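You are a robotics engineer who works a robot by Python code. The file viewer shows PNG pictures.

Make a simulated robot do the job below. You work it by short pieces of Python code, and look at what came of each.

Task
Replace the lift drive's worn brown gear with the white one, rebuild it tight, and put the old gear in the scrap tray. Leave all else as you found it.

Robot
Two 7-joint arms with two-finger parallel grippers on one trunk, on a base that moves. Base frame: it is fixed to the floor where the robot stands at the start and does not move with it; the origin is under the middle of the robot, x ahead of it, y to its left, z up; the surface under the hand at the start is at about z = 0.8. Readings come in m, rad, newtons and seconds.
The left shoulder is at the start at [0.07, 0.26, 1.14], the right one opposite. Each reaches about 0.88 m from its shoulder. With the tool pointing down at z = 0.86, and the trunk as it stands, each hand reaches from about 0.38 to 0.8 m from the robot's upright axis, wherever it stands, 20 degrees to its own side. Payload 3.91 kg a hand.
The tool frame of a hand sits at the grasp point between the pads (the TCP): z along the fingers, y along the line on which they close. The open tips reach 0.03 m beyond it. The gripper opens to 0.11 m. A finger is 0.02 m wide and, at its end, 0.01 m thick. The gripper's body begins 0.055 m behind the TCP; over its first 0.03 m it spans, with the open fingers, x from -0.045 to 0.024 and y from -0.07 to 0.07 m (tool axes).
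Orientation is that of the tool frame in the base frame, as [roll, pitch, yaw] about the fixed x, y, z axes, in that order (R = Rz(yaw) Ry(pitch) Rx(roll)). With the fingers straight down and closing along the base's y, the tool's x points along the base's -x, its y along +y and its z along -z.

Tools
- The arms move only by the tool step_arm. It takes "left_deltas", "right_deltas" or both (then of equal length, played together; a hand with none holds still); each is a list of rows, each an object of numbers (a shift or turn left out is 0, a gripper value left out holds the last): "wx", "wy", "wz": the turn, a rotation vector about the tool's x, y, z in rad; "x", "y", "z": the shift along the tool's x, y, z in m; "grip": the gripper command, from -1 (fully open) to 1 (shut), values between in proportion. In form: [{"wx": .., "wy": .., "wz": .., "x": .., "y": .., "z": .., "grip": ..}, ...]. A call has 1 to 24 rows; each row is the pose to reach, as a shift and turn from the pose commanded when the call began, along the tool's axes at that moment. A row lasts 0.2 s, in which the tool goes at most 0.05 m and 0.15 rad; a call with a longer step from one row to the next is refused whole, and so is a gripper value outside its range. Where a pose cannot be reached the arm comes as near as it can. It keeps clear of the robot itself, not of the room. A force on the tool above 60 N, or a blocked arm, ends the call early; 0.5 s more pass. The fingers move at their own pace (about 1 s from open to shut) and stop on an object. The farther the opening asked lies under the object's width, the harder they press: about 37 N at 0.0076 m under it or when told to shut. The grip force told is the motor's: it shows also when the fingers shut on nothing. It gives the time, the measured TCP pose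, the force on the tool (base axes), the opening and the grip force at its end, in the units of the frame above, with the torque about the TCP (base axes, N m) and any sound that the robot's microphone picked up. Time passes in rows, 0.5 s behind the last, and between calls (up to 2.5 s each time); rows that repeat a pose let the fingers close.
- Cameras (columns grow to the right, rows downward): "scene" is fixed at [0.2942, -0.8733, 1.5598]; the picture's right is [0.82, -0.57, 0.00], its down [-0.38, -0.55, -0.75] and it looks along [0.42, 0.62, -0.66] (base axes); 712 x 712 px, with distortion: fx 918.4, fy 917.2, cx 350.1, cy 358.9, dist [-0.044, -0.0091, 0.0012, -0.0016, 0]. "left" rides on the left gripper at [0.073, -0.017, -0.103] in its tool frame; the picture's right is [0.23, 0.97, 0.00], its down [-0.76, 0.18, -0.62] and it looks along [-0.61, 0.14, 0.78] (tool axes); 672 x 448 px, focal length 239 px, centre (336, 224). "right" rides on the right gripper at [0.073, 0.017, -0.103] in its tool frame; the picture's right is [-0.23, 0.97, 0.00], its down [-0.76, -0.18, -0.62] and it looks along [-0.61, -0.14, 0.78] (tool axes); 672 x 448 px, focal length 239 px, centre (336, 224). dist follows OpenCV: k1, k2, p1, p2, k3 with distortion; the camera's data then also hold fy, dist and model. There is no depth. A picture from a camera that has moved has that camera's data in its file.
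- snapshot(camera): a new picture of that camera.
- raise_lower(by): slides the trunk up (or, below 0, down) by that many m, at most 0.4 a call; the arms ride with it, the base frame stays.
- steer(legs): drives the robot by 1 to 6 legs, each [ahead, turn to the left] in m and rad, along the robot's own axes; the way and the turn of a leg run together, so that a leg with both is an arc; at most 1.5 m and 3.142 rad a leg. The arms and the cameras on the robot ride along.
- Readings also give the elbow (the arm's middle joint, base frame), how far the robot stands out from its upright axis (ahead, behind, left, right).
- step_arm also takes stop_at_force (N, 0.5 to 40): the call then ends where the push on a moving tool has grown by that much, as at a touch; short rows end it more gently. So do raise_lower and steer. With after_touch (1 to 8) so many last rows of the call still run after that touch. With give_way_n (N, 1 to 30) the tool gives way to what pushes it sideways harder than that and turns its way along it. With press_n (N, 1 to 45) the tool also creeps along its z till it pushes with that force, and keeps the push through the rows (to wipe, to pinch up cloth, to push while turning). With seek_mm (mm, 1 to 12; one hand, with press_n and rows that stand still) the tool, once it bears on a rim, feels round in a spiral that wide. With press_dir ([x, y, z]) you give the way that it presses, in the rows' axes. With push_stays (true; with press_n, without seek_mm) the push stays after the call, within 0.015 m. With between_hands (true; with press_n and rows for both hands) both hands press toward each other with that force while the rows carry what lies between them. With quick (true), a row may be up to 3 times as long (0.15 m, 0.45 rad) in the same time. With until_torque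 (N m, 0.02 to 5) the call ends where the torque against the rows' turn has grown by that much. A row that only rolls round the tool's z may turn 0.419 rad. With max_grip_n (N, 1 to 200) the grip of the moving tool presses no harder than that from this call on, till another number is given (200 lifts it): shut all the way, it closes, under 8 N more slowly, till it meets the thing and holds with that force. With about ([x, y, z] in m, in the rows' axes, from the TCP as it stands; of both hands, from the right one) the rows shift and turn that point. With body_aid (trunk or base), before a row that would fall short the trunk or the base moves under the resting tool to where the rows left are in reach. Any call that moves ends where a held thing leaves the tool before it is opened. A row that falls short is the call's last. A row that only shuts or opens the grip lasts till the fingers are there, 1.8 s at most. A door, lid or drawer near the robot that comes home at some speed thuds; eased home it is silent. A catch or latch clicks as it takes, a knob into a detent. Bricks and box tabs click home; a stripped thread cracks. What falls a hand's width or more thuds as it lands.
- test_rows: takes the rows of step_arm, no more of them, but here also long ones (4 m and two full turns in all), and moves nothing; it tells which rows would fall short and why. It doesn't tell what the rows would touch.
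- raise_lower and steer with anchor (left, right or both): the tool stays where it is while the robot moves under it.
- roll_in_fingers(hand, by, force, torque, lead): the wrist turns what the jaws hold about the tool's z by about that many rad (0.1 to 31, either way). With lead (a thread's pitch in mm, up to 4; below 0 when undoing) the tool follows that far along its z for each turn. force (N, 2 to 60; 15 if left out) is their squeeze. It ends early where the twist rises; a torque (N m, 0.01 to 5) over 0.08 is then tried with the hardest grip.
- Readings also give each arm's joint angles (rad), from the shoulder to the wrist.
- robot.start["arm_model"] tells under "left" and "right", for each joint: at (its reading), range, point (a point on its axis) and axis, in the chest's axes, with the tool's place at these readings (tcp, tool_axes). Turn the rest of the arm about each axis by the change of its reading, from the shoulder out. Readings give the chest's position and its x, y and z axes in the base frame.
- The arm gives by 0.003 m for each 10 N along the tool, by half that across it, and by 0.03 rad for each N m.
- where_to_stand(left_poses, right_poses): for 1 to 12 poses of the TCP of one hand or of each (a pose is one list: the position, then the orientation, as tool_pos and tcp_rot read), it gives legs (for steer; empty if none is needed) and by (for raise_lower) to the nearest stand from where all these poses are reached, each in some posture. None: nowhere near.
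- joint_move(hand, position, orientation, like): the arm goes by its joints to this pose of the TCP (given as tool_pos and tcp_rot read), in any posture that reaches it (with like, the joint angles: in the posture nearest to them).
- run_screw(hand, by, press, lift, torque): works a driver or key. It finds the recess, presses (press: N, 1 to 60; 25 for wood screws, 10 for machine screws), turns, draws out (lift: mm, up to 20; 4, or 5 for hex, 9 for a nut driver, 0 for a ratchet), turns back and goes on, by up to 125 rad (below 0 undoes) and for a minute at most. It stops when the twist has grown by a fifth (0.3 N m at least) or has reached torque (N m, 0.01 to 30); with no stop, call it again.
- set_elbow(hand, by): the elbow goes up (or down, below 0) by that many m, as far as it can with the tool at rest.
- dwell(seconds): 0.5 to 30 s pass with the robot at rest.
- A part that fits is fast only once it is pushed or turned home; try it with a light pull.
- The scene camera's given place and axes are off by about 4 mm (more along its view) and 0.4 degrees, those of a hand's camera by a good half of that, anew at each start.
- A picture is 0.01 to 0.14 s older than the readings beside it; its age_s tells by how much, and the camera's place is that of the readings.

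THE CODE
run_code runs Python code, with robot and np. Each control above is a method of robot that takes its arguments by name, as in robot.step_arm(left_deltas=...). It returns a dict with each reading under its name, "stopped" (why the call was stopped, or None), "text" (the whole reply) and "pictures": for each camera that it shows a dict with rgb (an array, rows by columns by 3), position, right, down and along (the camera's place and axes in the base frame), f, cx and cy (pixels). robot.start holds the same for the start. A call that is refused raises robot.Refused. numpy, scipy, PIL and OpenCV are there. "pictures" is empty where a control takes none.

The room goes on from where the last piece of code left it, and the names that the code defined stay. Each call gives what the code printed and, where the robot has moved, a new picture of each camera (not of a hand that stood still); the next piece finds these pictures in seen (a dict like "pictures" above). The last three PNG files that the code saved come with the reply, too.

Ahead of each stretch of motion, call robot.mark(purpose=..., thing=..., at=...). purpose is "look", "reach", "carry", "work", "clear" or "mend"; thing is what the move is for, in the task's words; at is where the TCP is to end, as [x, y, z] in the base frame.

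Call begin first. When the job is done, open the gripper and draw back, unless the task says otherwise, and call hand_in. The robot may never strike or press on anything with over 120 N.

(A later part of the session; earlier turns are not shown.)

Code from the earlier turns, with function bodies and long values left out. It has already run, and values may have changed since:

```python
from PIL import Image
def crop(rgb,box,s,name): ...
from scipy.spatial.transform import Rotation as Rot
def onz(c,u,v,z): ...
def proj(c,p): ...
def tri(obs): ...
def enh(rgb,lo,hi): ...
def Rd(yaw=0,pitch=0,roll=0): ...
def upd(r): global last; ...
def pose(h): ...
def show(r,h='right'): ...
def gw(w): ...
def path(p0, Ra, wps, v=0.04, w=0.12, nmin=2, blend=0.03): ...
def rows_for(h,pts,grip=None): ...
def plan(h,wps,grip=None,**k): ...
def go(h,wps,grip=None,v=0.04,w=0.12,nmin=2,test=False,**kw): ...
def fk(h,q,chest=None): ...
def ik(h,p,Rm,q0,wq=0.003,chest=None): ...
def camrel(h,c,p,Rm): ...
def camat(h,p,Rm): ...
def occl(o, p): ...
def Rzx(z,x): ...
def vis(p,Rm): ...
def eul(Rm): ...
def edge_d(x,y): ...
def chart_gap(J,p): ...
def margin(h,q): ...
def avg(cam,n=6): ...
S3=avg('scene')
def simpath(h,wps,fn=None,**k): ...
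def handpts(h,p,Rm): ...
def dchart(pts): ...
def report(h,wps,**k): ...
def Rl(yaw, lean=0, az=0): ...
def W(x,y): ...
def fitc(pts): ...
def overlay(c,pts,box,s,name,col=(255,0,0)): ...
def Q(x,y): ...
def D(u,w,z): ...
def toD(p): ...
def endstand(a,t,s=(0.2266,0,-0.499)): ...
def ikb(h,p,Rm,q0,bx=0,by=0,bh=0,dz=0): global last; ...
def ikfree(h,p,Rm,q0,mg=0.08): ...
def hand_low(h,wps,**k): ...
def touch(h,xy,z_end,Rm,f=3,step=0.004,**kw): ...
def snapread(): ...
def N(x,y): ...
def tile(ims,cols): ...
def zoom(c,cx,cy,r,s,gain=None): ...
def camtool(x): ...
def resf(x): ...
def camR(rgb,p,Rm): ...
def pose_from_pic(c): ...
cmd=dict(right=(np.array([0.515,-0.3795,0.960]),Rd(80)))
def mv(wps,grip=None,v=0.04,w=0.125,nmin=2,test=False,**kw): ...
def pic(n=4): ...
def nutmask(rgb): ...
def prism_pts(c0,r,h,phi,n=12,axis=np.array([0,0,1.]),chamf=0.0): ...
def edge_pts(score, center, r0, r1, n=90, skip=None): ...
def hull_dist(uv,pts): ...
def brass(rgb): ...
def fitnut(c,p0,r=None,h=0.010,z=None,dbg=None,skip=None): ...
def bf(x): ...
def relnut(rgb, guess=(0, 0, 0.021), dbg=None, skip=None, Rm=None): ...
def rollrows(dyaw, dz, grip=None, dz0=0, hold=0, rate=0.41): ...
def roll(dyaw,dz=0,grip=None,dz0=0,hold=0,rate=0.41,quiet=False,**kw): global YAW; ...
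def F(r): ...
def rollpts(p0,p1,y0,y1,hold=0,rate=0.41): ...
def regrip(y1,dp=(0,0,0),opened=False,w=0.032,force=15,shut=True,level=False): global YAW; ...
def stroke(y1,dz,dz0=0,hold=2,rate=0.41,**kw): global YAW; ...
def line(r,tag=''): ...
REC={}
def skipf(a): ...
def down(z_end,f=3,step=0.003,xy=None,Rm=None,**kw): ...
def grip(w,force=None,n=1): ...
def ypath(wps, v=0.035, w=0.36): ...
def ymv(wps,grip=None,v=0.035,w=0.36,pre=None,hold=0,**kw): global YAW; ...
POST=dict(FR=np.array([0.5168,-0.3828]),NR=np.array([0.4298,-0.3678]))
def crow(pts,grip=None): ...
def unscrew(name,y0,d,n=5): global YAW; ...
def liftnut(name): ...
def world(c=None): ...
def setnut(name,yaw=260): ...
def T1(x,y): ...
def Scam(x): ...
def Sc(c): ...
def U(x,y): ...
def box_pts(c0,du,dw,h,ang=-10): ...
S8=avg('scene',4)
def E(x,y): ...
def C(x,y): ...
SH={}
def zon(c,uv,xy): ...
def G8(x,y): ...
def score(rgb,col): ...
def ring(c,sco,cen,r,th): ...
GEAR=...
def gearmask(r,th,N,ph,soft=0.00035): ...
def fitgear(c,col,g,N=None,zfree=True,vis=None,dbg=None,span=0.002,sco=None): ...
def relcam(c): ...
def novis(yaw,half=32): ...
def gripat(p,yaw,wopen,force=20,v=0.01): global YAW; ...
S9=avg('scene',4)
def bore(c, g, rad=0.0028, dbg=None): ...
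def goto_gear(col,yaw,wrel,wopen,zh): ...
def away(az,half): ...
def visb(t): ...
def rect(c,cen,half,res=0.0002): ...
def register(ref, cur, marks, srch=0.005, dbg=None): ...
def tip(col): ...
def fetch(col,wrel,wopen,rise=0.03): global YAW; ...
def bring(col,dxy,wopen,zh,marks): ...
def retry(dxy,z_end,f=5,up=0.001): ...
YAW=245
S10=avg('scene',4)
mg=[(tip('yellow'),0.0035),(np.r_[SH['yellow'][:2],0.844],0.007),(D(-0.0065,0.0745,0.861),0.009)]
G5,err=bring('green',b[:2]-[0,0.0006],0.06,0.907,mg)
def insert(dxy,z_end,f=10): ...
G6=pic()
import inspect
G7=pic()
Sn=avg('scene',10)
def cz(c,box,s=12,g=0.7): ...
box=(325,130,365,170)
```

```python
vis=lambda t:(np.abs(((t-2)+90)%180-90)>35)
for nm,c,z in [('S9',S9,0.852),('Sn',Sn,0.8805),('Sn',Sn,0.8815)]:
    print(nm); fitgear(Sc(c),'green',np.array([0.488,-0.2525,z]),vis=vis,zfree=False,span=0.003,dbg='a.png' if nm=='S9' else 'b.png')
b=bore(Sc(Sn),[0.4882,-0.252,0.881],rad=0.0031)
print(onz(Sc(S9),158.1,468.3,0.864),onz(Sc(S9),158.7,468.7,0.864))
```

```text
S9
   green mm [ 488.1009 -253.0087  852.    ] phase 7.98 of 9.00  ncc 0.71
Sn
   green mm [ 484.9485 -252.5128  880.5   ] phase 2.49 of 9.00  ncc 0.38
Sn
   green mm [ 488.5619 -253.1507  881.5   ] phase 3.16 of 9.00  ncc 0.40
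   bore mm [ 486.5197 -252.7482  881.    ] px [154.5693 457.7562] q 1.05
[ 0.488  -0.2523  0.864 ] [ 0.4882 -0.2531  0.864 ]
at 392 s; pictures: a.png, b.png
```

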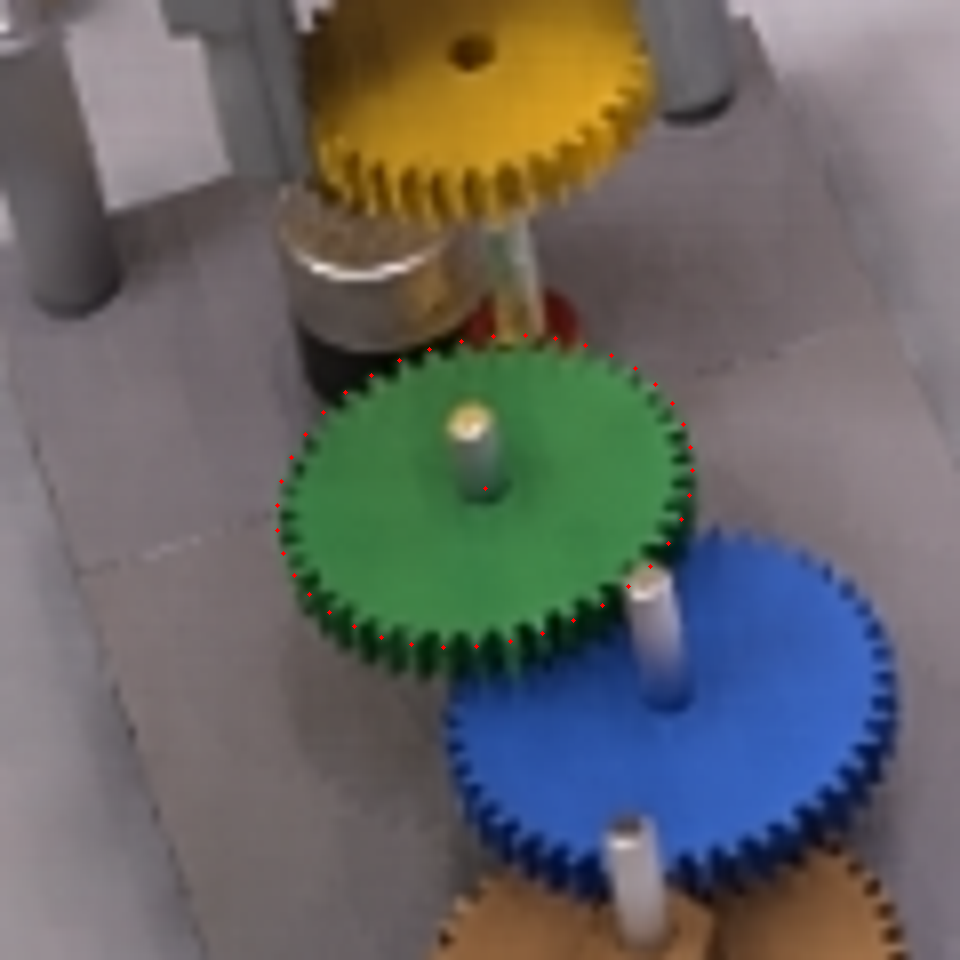

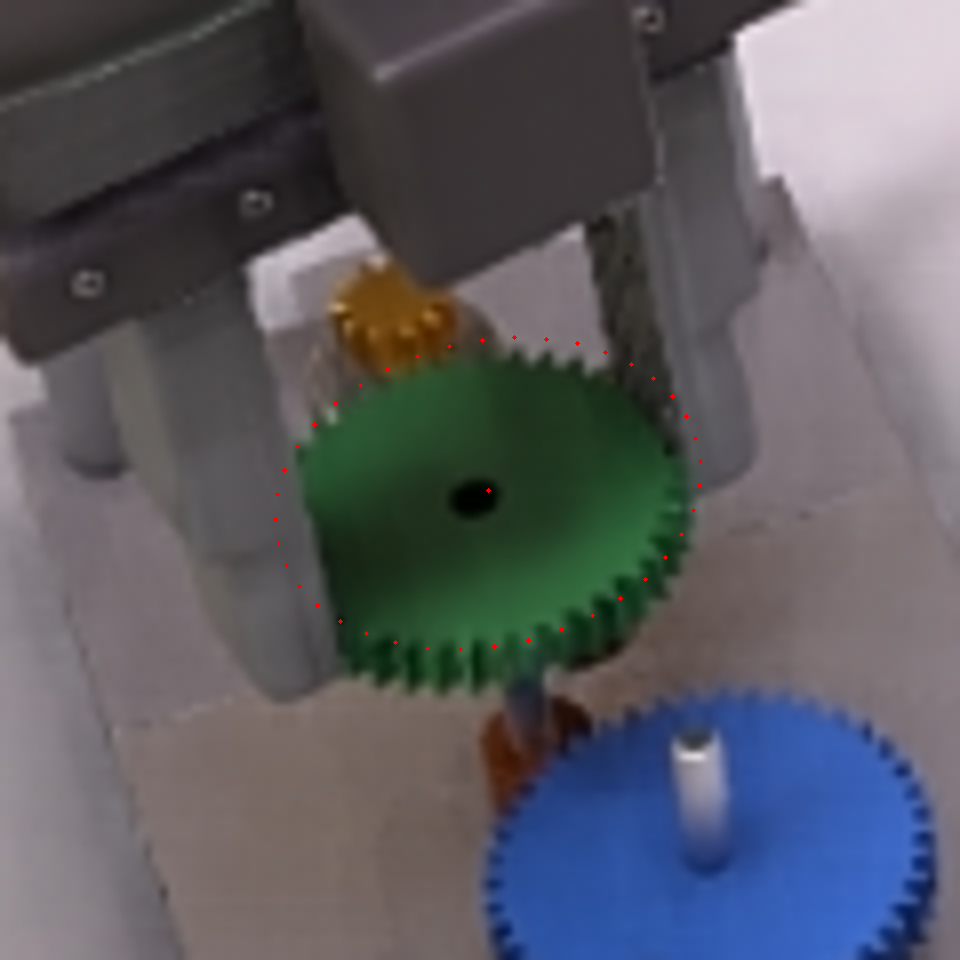

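```python
robot.mark(purpose='work',thing='green gear',at=[0.4885,-0.2528,0.874])
r=retry(np.array([0.0013,0.0002]),0.869,f=10,up=0.0015)
def gcheck(col,marks,ztop=None):
    G=pic();g=relcam(G);b=bore(g,[0,0,-0.022],rad=0.0031)
    d,ph=fitgear(g,col,b,vis=novis(YAW,20),zfree=True)
    e=register(REC[col]['img'],G,marks);e3=register(REC[col]['img3'],G,marks)
    return G,d,e,e3
G8,d,e,e3=gcheck('green',mg)
Sn2=avg('scene',8)
if cmd['right'][0][2]>0.895: b=bore(Sc(Sn2),[0.4882,-0.252,0.881],rad=0.0031)
cz(Sn2,(130,430,200,520)).save('a.png')
```

```text
down t 396.1 stop stopped in row 14 (right hand): the force on the tool changed by as much as was asked; the commanded pose now lies on the row's line, as far along as the tool got p [ 0.4886 -0.2526  0.874 ] lean [ 0.0067 -0.0018] F [0.  0.1 1. ] Mz 0.0 w 0.0465 q7 -1.812
   pic pose-cmd mm [-1.2144  0.0402 -0.83  ]
   bore mm [  1.1504   4.1609 -22.    ] px [340.7181 184.516 ] q 0.45
   green mm [  1.7783   1.7521 -21.4285] phase 3.64 of 9.00  ncc 0.59
   mark [0.007 0.049 0.864] hand off mm [-0.4  0.4] ncc 0.93
   mark [0.007 0.049 0.844] hand off mm [-0.4  0.2] ncc 0.96
   mark [-0.006  0.074  0.861] hand off mm [-0.2  0.6] ncc 0.91
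   mark [0.007 0.049 0.864] hand off mm [-0.2  1. ] ncc 0.73
   mark [0.007 0.049 0.844] hand off mm [-0.2  1.8] ncc 0.76
   mark [-0.006  0.074  0.861] hand off mm [-0.   1.2] ncc 0.81
at 396 s; pictures: scene, right, a.png
```

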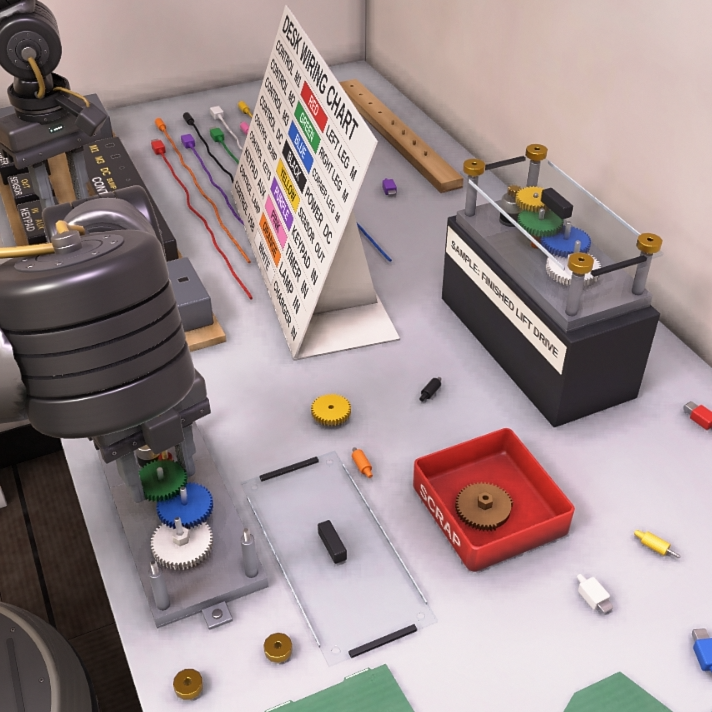

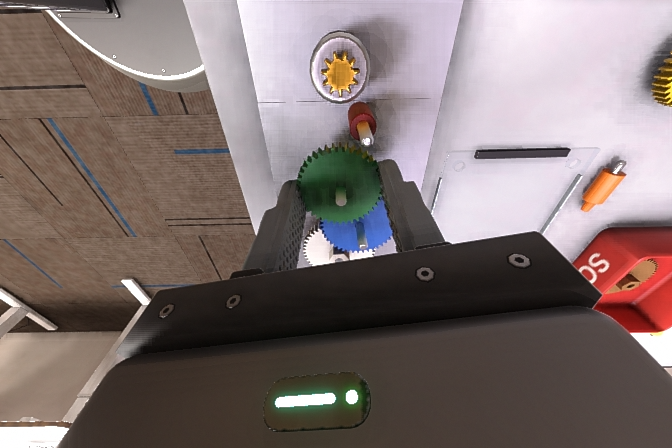

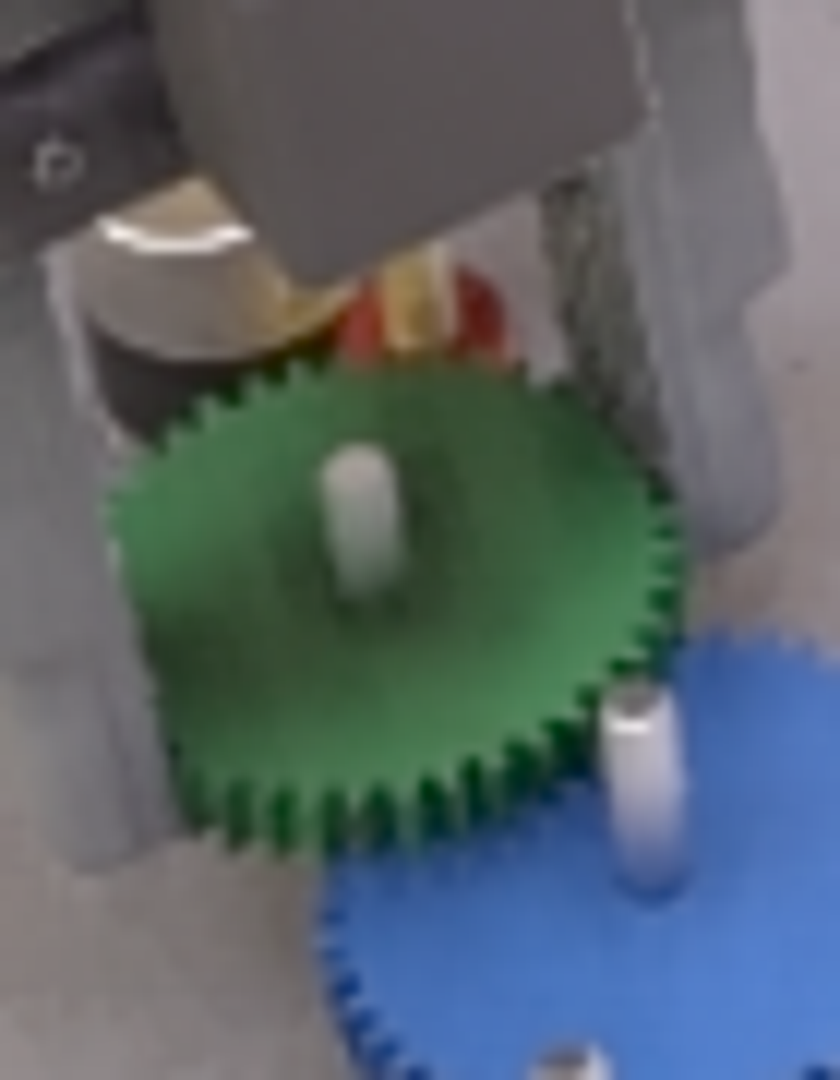

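```python
box=(130,450,220,540)
tile([cz(S9,box,9),cz(Sn2,box,9)],2).save('a.png')
fitgear(Sc(Sn2),'green',np.array([0.4883,-0.2532,0.852]),vis=vis,zfree=False,span=0.001,dbg='b.png')
print({k:(v if not isinstance(v,dict) else 'img') for k,v in REC['yellow'].items()})
for nm in ['img3','img4']:
    if nm in REC['yellow']:
        G=REC['yellow'][nm]; yw=250 if nm=='img3' else REC['yellow']['pyaw']
        g=camR(G['rgb'],np.zeros(3),Rd(yw)); b=bore(g,[0,0,-0.0205],rad=0.0031); fitgear(g,'yellow',b,vis=novis(yw,20),zfree=True)
tile([Image.fromarray(REC['yellow'][k]['rgb']) for k in ['img','img3']],2).save('c.png')
```

```text
green mm [ 488.0765 -253.9648  852.    ] phase 7.27 of 9.00  ncc 0.52
{'seat': array([ 0.5077, -0.2219,  0.8815]), 'world': array([ 0.5076, -0.2215,  0.8821]), 'img': 'img', 'rel': array([-0.0005, -0.0011, -0.0213]), 'ph': np.float64(2.9059437123198313), 'low': np.float64(7.925290494998027), 'bore': array([-0.0001, -0.0006, -0.0205]), 'img3': 'img', 'park': array([ 0.7063, -0.2356,  0.8378]), 'pyaw': 290, 'img4': 'img'}
   bore mm [ -0.2057  -0.4891 -20.5   ] px [340.253 192.939] q 0.94
   yellow mm [ -0.3256  -0.5462 -20.6716] phase 3.08 of 10.29  ncc 0.51
   bore mm [  0.1249  -0.4552 -20.5   ] px [340.2112 192.859 ] q 0.92
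   yellow mm [  0.1724  -0.634  -20.9318] phase 1.83 of 10.29  ncc 0.84
at 396 s; pictures: a.png, b.png, c.png
```

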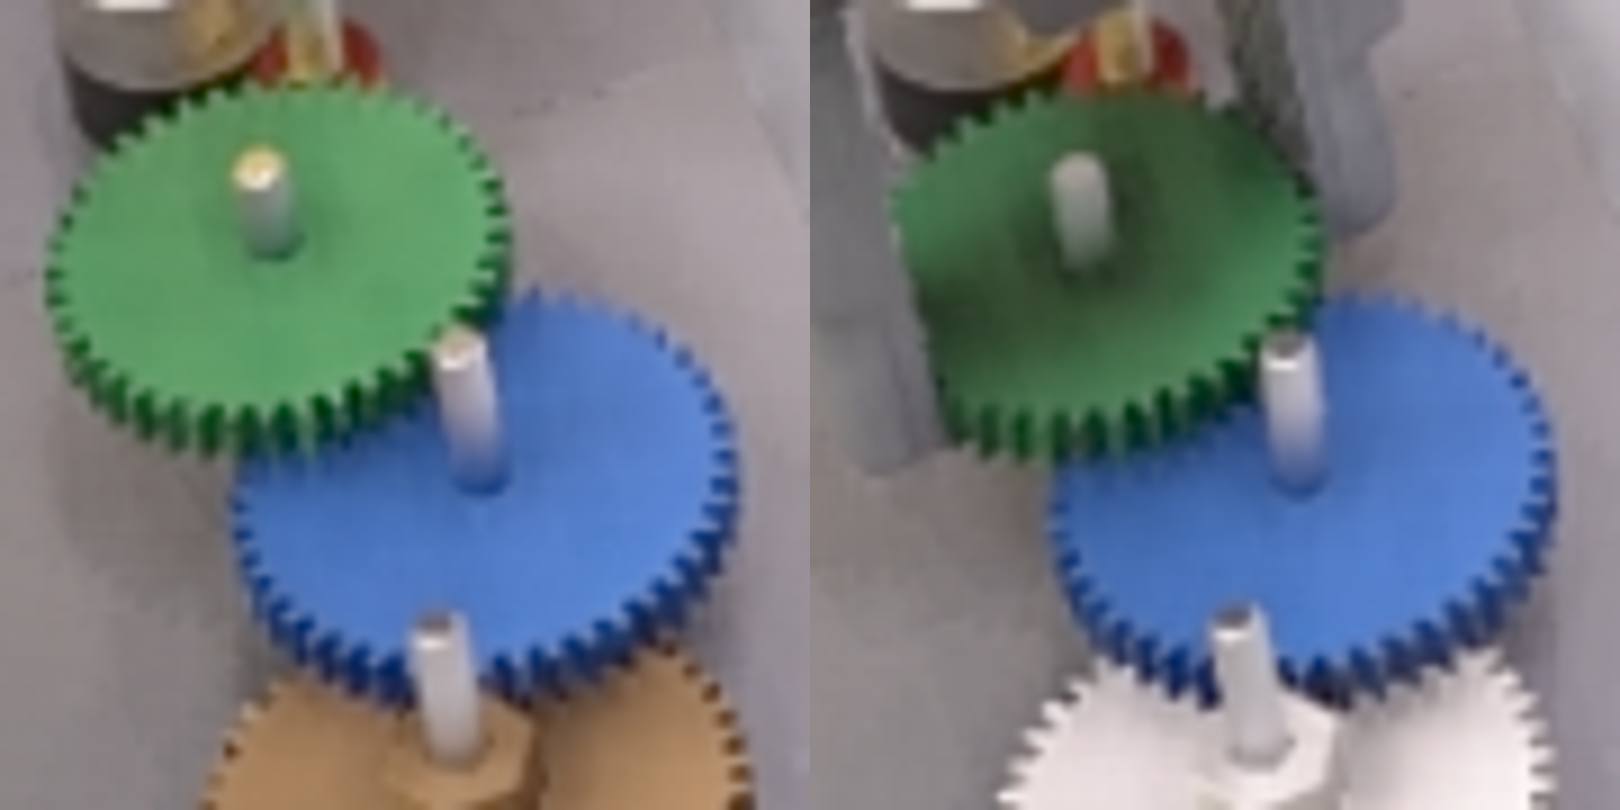

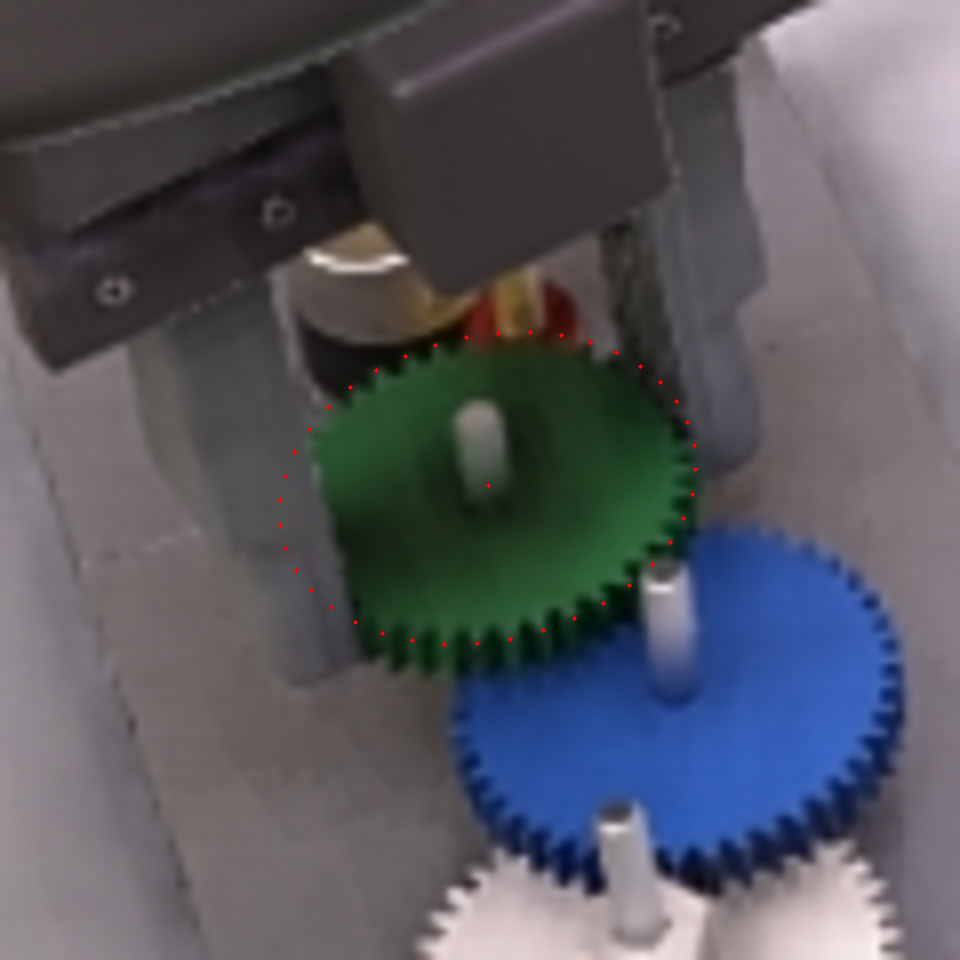

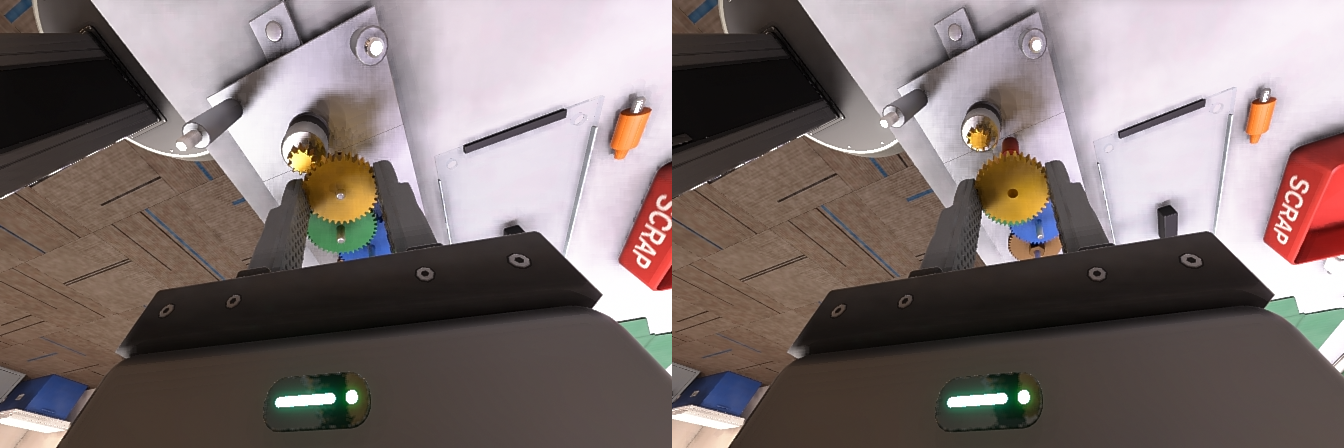

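```python
cmd['right']=(np.array([cmd['right'][0][0],cmd['right'][0][1],0.874]),cmd['right'][1])
GY1,b,ph=fetch('yellow',0.058,0.056)
print(cmd['right'][0],pose('right')[0])
```

```text
mv t 399.3 stop None p [ 0.7054 -0.2354  0.8571] lean [ 0.0033 -0.0073] F [-0.2  0.  -0.3] Mz -0.02 w 0.0557 q7 -2.693
   pic pose-cmd mm [-0.6316 -1.3717 -1.8058]
   bore mm [  1.1991  -0.3898 -41.    ] px [341.4809 176.7692] q 1.00
   yellow mm [  1.1857  -0.3176 -41.    ] phase 1.93 of 10.29  ncc 0.86
[ 0.7067 -0.2364  0.8157]
[ 0.7063 -0.2356  0.858 ] [ 0.7054 -0.2354  0.8571]
at 399 s; pictures: scene, right, a.png
```

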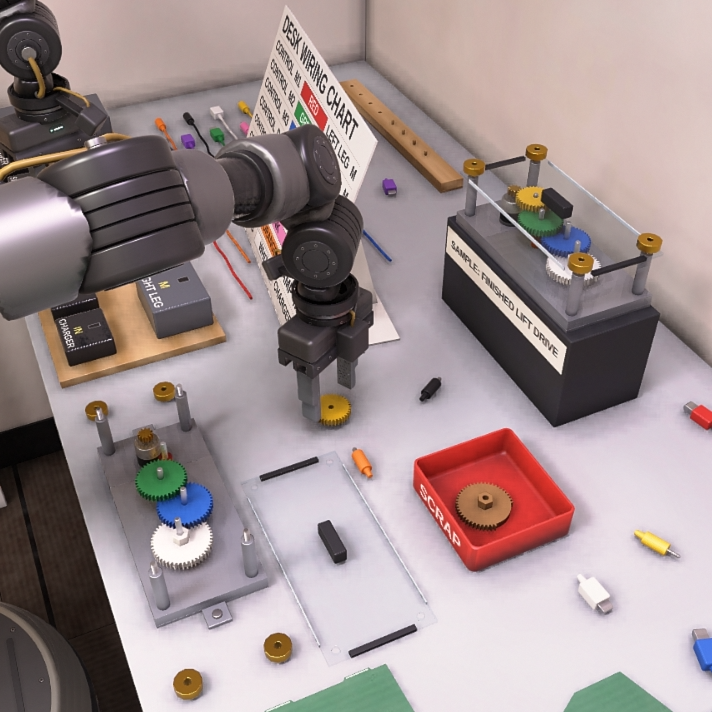

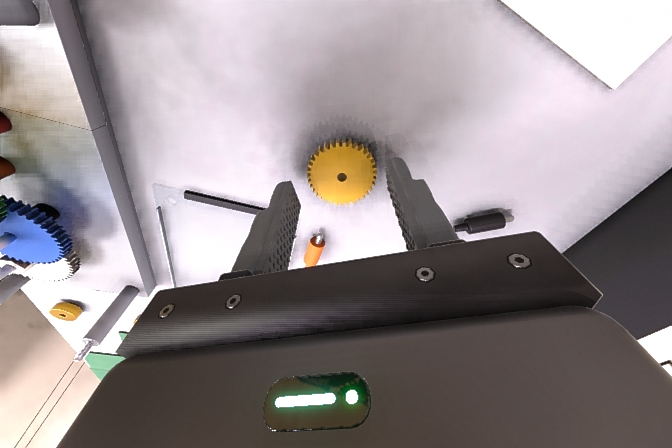

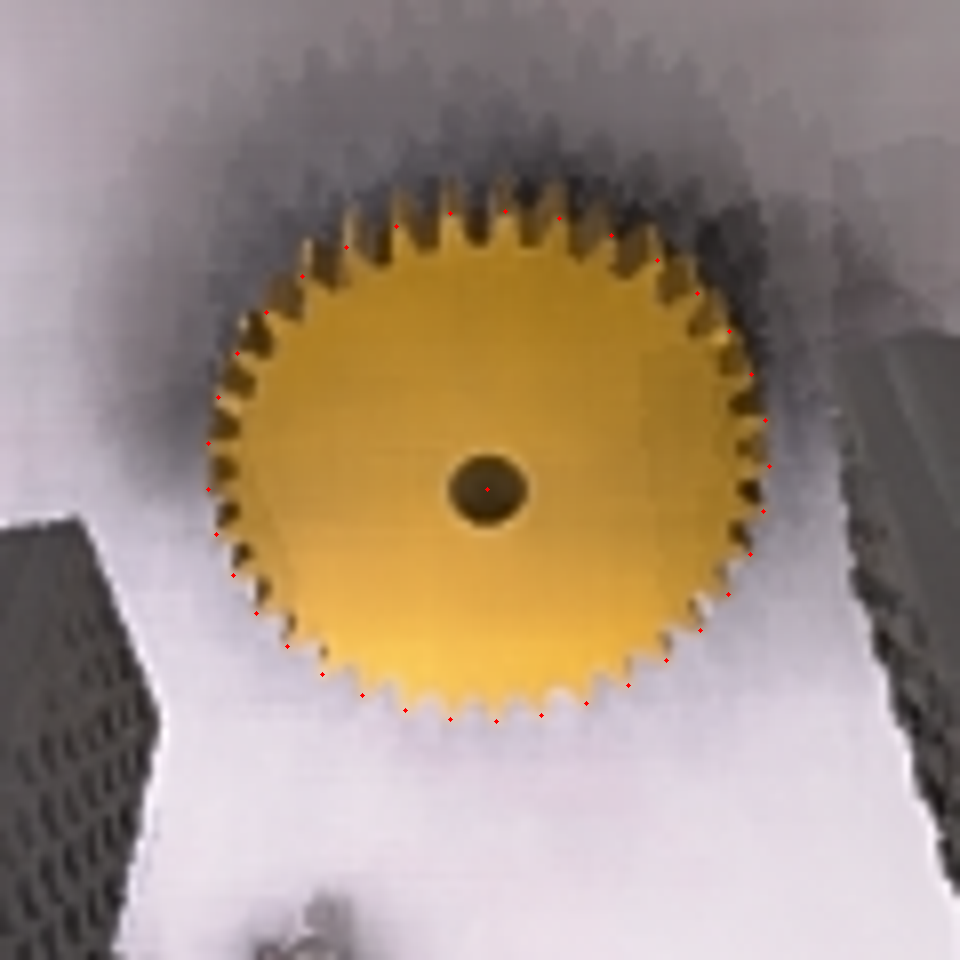

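```python
S11=avg('scene',10)
box=(130,420,230,580)
tile([cz(S3,box,5),cz(S10,box,5),cz(S11,box,5)],3).save('a.png')
box=(135,425,185,475)
tile([cz(S8,box,10),cz(S10,box,10),cz(S11,box,10)],3).save('b.png')
print(proj(Sc(S11),tip('yellow')))
for col in ['green','blue']:
    fitgear(Sc(S11),col,np.r_[SH[col][:2],GEAR[col]['z']],zfree=False,span=0.001)
```

```text
[162.353  442.5145]
   green mm [ 487.9787 -253.7189  852.    ] phase 7.36 of 9.00  ncc 0.75
   blue mm [ 493.2401 -289.0366  843.    ] phase 4.83 of 8.37  ncc 0.25
at 399 s; pictures: a.png, b.png
```

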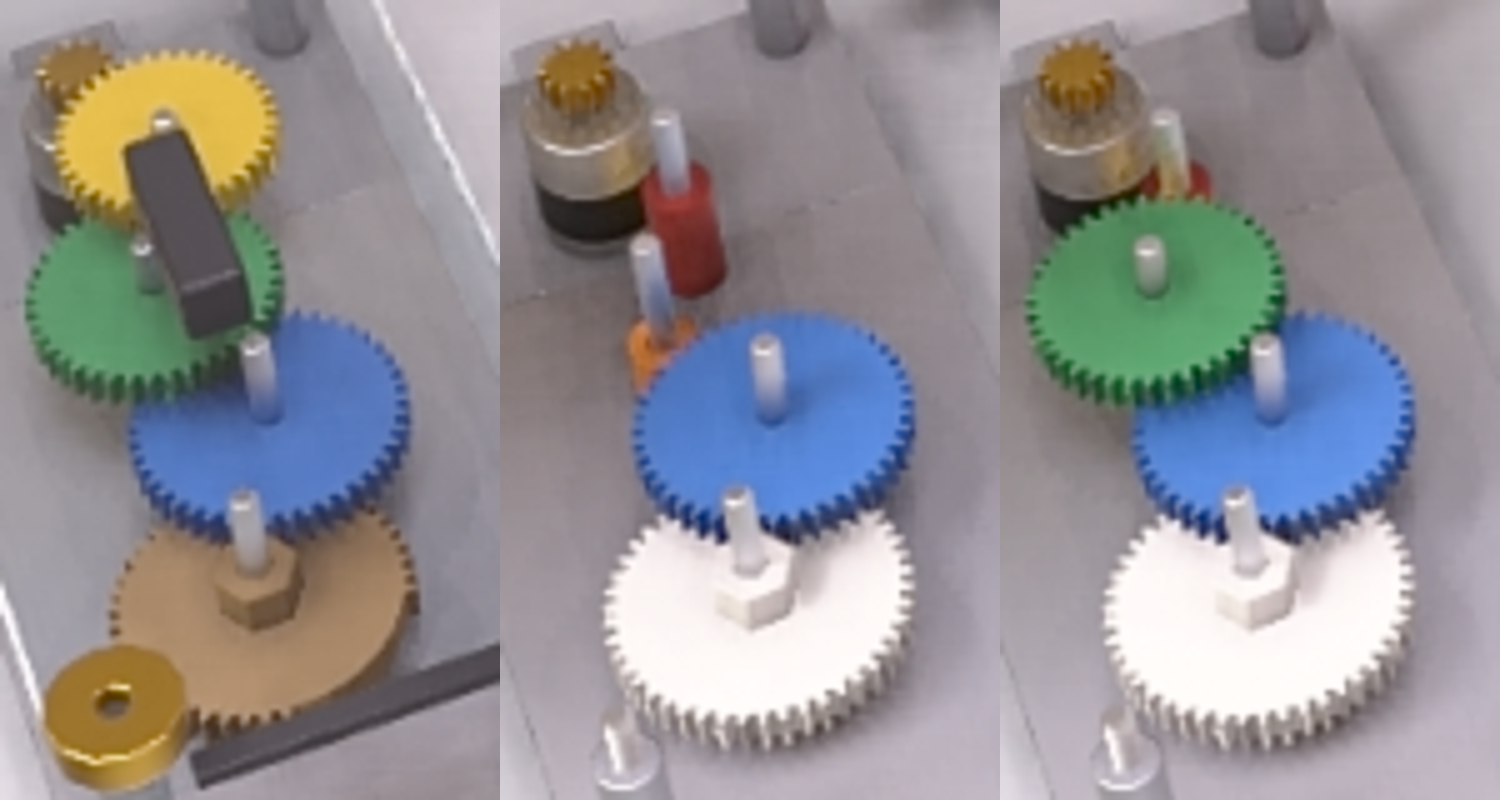

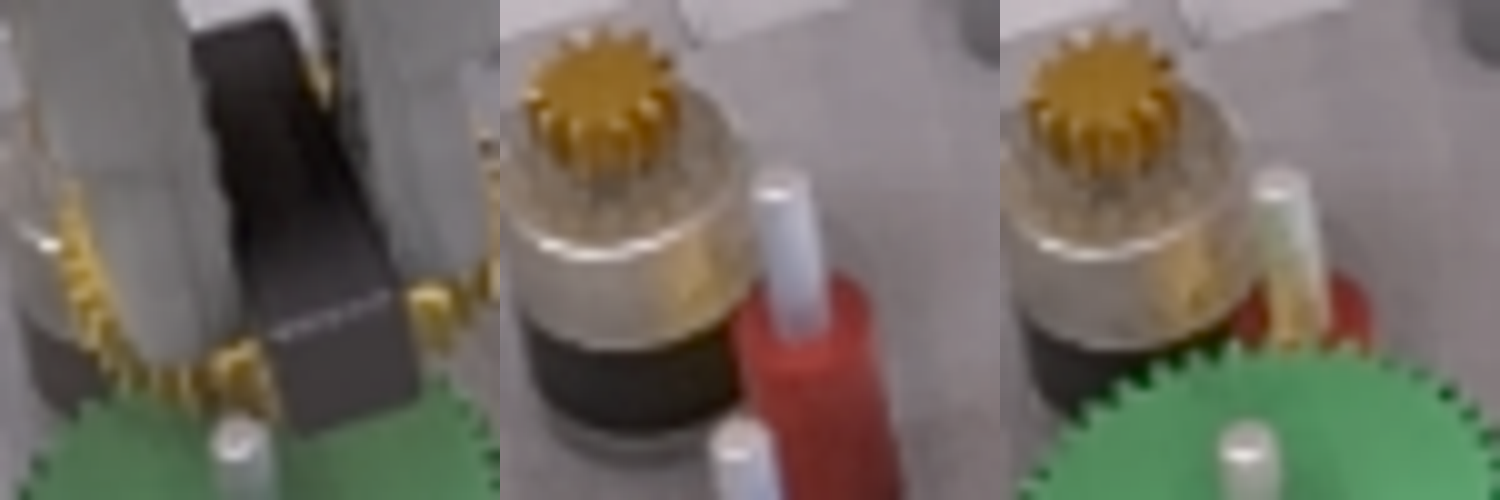

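```python
def bring2(col,dxy,wopen,zh,marks):
    yaw=REC[col]['pyaw'];y1=GEAR[col]['yaw'];seat=REC[col]['seat']
    r=gripat(np.r_[cmd['right'][0][:2]+dxy,REC[col]['park'][2]+0.0005],yaw,wopen,force=25)
    G=pic();g=relcam(G);b=bore(g,[0,0,-0.0205],rad=0.0031);d,ph=fitgear(g,col,b,vis=novis(yaw,20),zfree=True,span=0.0007)
    b=bore(g,d,rad=0.0031)
    P_=360/GEAR[col]['N'];dph=(ph-(yaw-y1)-REC[col]['ph']+P_/2)%P_-P_/2;print('   phase slip',dph)
    y1=y1-dph
    b1=Rot.from_euler('z',y1-yaw,degrees=True).apply(b);xy=seat[:2]+REC[col]['bore'][:2]-b1[:2]
    robot.mark(purpose='carry',thing=col+' gear',at=[float(a) for a in seat])
    p=cmd['right'][0];dv=xy-p[:2];dv/=np.linalg.norm(dv)
    r=ymv([(p+[0,0,0.03],yaw),(np.r_[p[:2]+0.018*dv,0.93],yaw+0.15*(y1-yaw)),(np.r_[xy-0.015*dv,0.935],y1),([xy[0],xy[1],0.927],y1)],v=0.03,w=0.125)
    r=ymv([([xy[0],xy[1],zh],y1)],v=0.007,hold=1)
my=[(D(-0.0065,0.0745,0.861),0.009),(np.r_[POST['FL'][:2],0.869],0.008),(np.r_[POST['NL'][:2],0.869],0.008)]
bring2('yellow',np.array([0.0004,0.0]),0.056,0.907,my)
GY2=pic();g=relcam(GY2);b=bore(g,[0,0,-0.0205],rad=0.0031);d,ph=fitgear(g,'yellow',b,vis=novis(YAW,20),zfree=True,span=0.0007);b2=bore(g,d,rad=0.0031)
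e=register(REC['yellow']['img'],GY2,my,dbg='a.png');e3=register(REC['yellow']['img3'],GY2,my)
err=cmd['right'][0][:2]+e+b2[:2]-(REC['yellow']['seat'][:2]+np.array([-0.0002,-0.0005]));print('bore off',err*1000,(err-e+e3)*1000)
Sn=avg('scene',10)
zt=cmd['right'][0][2]+d[2]
for z in (zt-0.001,zt,zt+0.001): bore(Sc(Sn),[0.5075,-0.2225,z],rad=0.0031)
print(onz(Sc(Sn),162.3,443.3,0.864))
cz(Sn,(130,405,200,475)).save('b.png')
```

```text
grip t 401.4 stop None p [ 0.7056 -0.2347  0.8395] lean [ 0.0066 -0.0019] F [ 0.09  0.02 -0.02] Mz 0.02 w 0.0413 q7 -2.695
   gf 21.7
   pic pose-cmd mm [-0.2826 -0.8009 -0.382 ]
   bore mm [  0.4141  -0.9508 -20.5   ] px [340.5827 193.6219] q 0.91
   yellow mm [  0.4665  -1.4752 -21.5423] phase 2.16 of 10.29  ncc 0.81
   bore mm [  0.4978  -1.5703 -21.5423] px [340.562  193.6071] q 0.91
   phase slip 0.39268315659800646
mv t 404.1 stop None p [ 0.5074 -0.2184  0.9251] lean [ 0.0043 -0.0016] F [ 0.  -0.4 -0.2] Mz -0.01 w 0.0413 q7 -1.365
   read-cmd mm [-0.8013  2.5506 -1.9   ]
mv t 405.5 stop None p [ 0.5079 -0.2193  0.9047] lean [ 0.0062 -0.0023] F [-0.8  0.1  0.6] Mz -0.01 w 0.0413 q7 -1.367
   read-cmd mm [-0.3013  1.6506 -2.3   ]
   pic pose-cmd mm [ 1.1832  1.4826 -2.8597]
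   bore mm [ -0.2947  -0.8981 -20.5   ] px [340.5054 193.5034] q 0.98
   yellow mm [ -0.8264  -1.8023 -22.1536] phase 2.75 of 10.29  ncc 0.57
   bore mm [ -0.8263  -1.7625 -22.1536] px [340.5065 193.5137] q 0.99
   mark [-0.006  0.074  0.861] hand off mm [1.6 2. ] ncc 0.78
   mark [0.044 0.108 0.869] hand off mm [0.8 1.2] ncc 0.72
   mark [-0.044  0.108  0.869] hand off mm [2.4 1.6] ncc 0.79
   mark [-0.006  0.074  0.861] hand off mm [0.4 2. ] ncc 0.82
   mark [0.044 0.108 0.869] hand off mm [-0.2  1.4] ncc 0.74
   mark [-0.044  0.108  0.869] hand off mm [1.2 1.8] ncc 0.90
bore off [1.4702 1.2657] [0.2702 1.4657]
   bore mm [ 507.0003 -222.0746  883.8464] px [159.3905 429.2234] q 0.65
   bore mm [ 506.6862 -223.0391  884.8464] px [159.3882 429.2229] q 0.65
   bore mm [ 506.3843 -223.9967  885.8464] px [159.3938 429.2136] q 0.65
[ 0.5067 -0.2232  0.864 ]
at 406 s; pictures: scene, right, a.png, b.png
```

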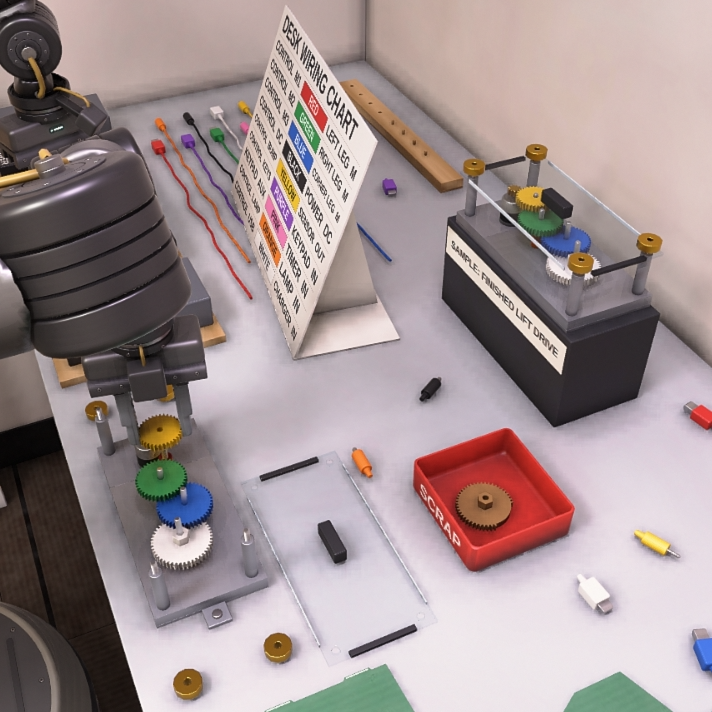

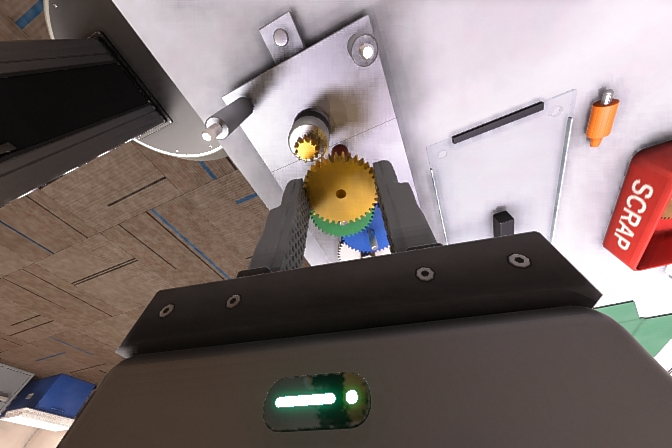

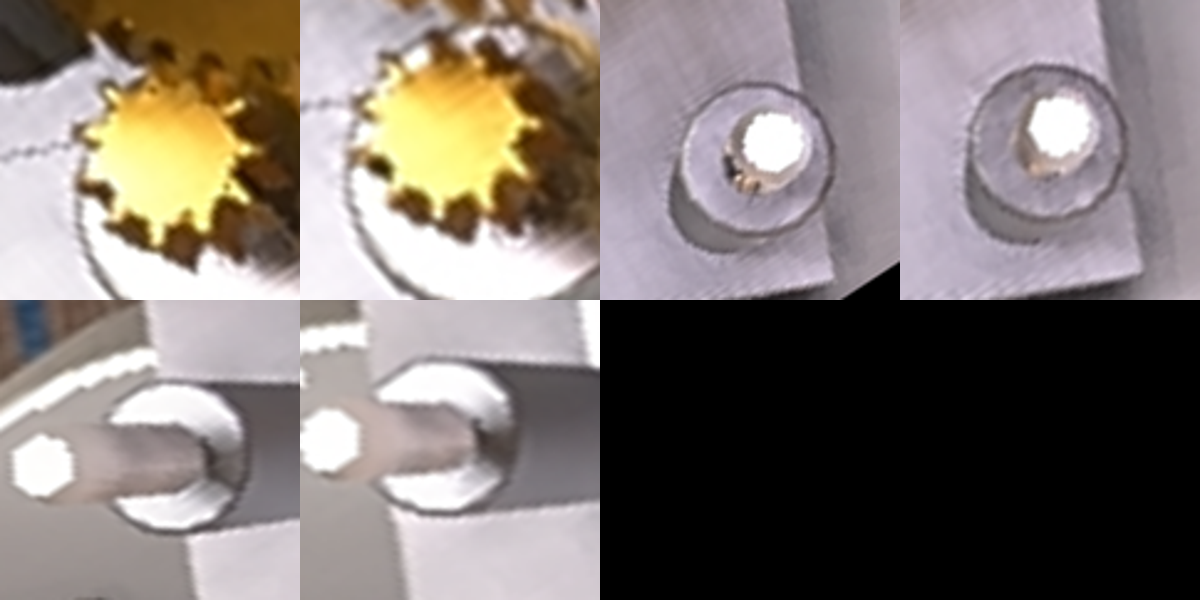

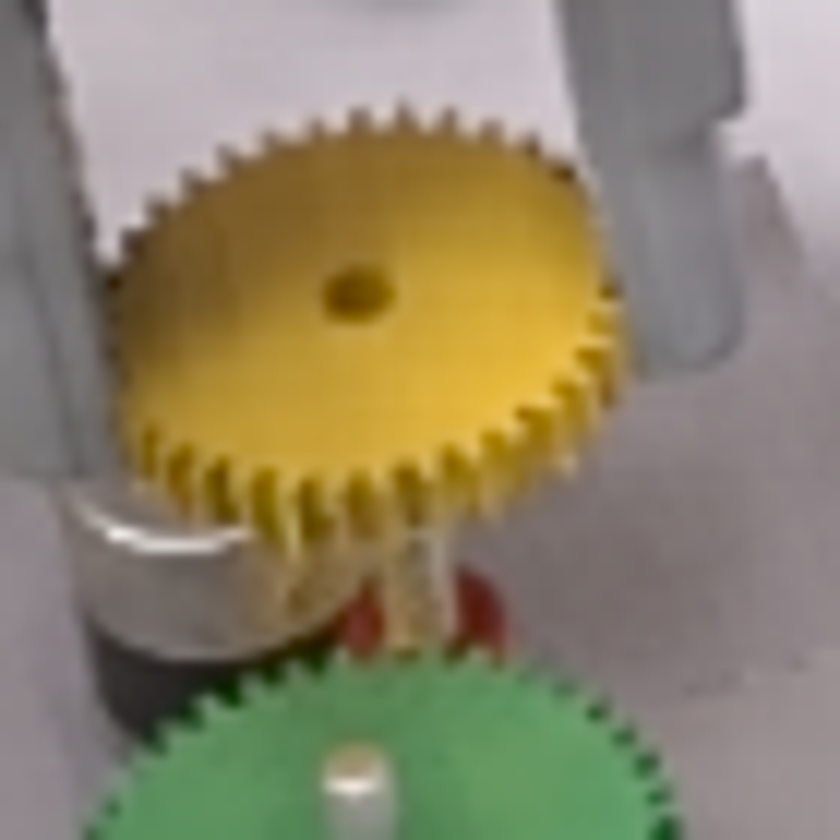

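```python
robot.mark(purpose='work',thing='yellow gear',at=[0.5077,-0.2219,0.8825])
r=retry(np.array([-0.0004,-0.0011]),0.877,f=10,up=0.0005)
def ycheck():
    G=pic()
    e=register(REC['yellow']['img'],G,my);e3=register(REC['yellow']['img3'],G,my)
    err=cmd['right'][0][:2]+e+b2[:2]-(REC['yellow']['seat'][:2]+np.array([-0.0002,-0.0005]));print('bore off',err*1000,(err-e+e3)*1000)
    Sn=avg('scene',10)
    if cmd['right'][0][2]>0.895: bore(Sc(Sn),[0.5075,-0.2225,0.881],rad=0.0031)
    cz(Sn,(130,415,200,485)).save('b.png'); return G,Sn
GY3,Sn=ycheck()
```

```text
down t 408.8 stop stopped in row 13 (right hand): the force on the tool changed by as much as was asked; the commanded pose now lies on the row's line, as far along as the tool got p [ 0.5104 -0.221   0.8821] lean [ 0.0069 -0.0005] F [ 0.2  0.4 -0.1] Mz -0.01 w 0.0413 q7 -1.384
   pic pose-cmd mm [ 2.3865 -0.7293  0.0665]
   mark [-0.006  0.074  0.861] hand off mm [1.8 0.8] ncc 0.90
   mark [0.044 0.108 0.869] hand off mm [2.  0.6] ncc 0.88
   mark [-0.044  0.108  0.869] hand off mm [2.2 1. ] ncc 0.88
   mark [-0.006  0.074  0.861] hand off mm [0.8 1. ] ncc 0.62
   mark [0.044 0.108 0.869] hand off mm [1.  0.8] ncc 0.84
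   mark [-0.044  0.108  0.869] hand off mm [1.  1.2] ncc 0.79
bore off [ 1.4702 -0.6343] [ 0.4702 -0.4343]
at 409 s; pictures: scene, right, b.png
```

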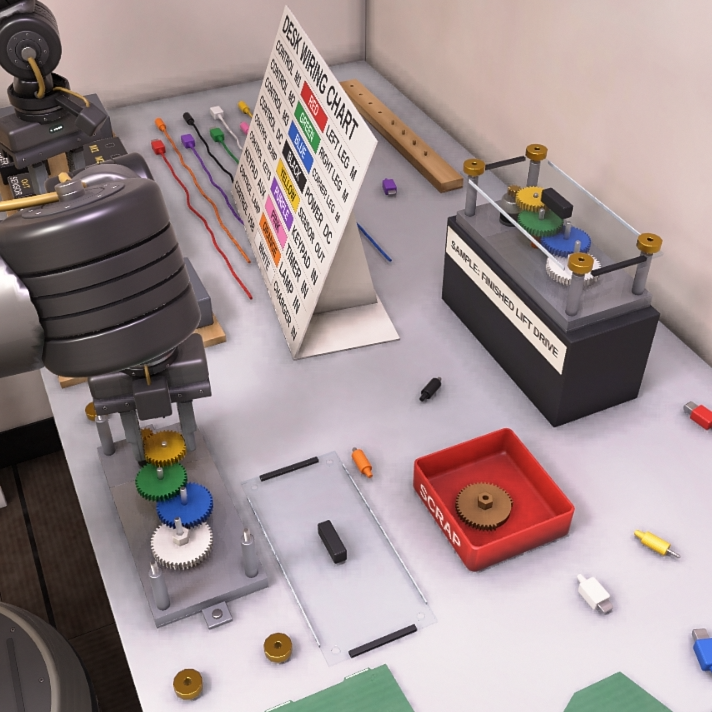

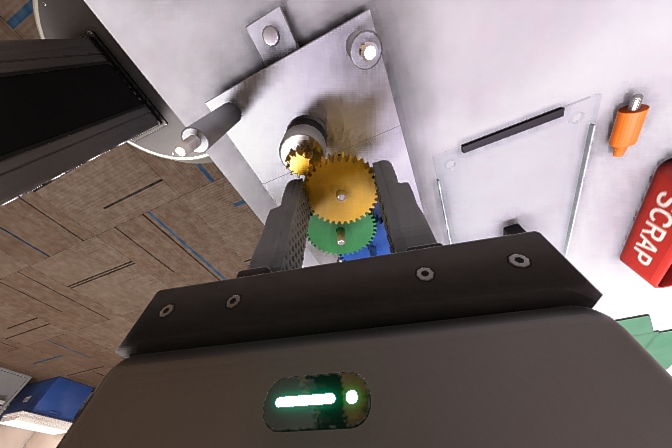

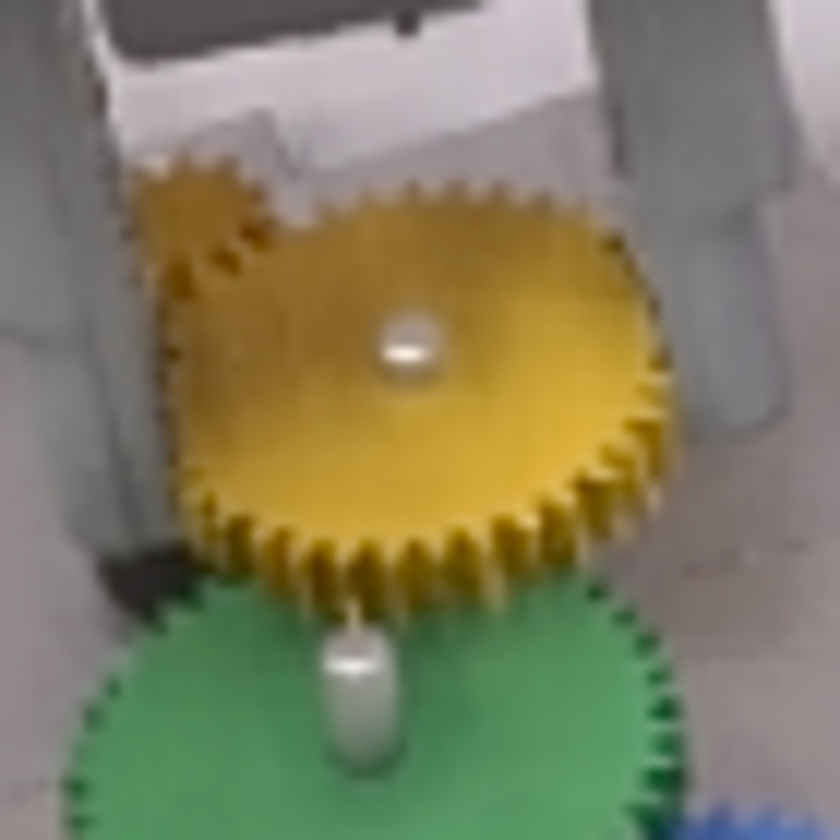

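```python
ims=[Image.fromarray(rect(c,np.array([0.503,-0.212,0.861]),0.034)).resize((680,680),Image.BICUBIC) for c in (REC['yellow']['img'],GY3)]
tile(ims,2).save('a.png')
box=(130,420,200,490)
tile([cz(S3,box,10),cz(Sn,box,10)],2).save('b.png')
```

```text
at 409 s; pictures: a.png, b.png
```

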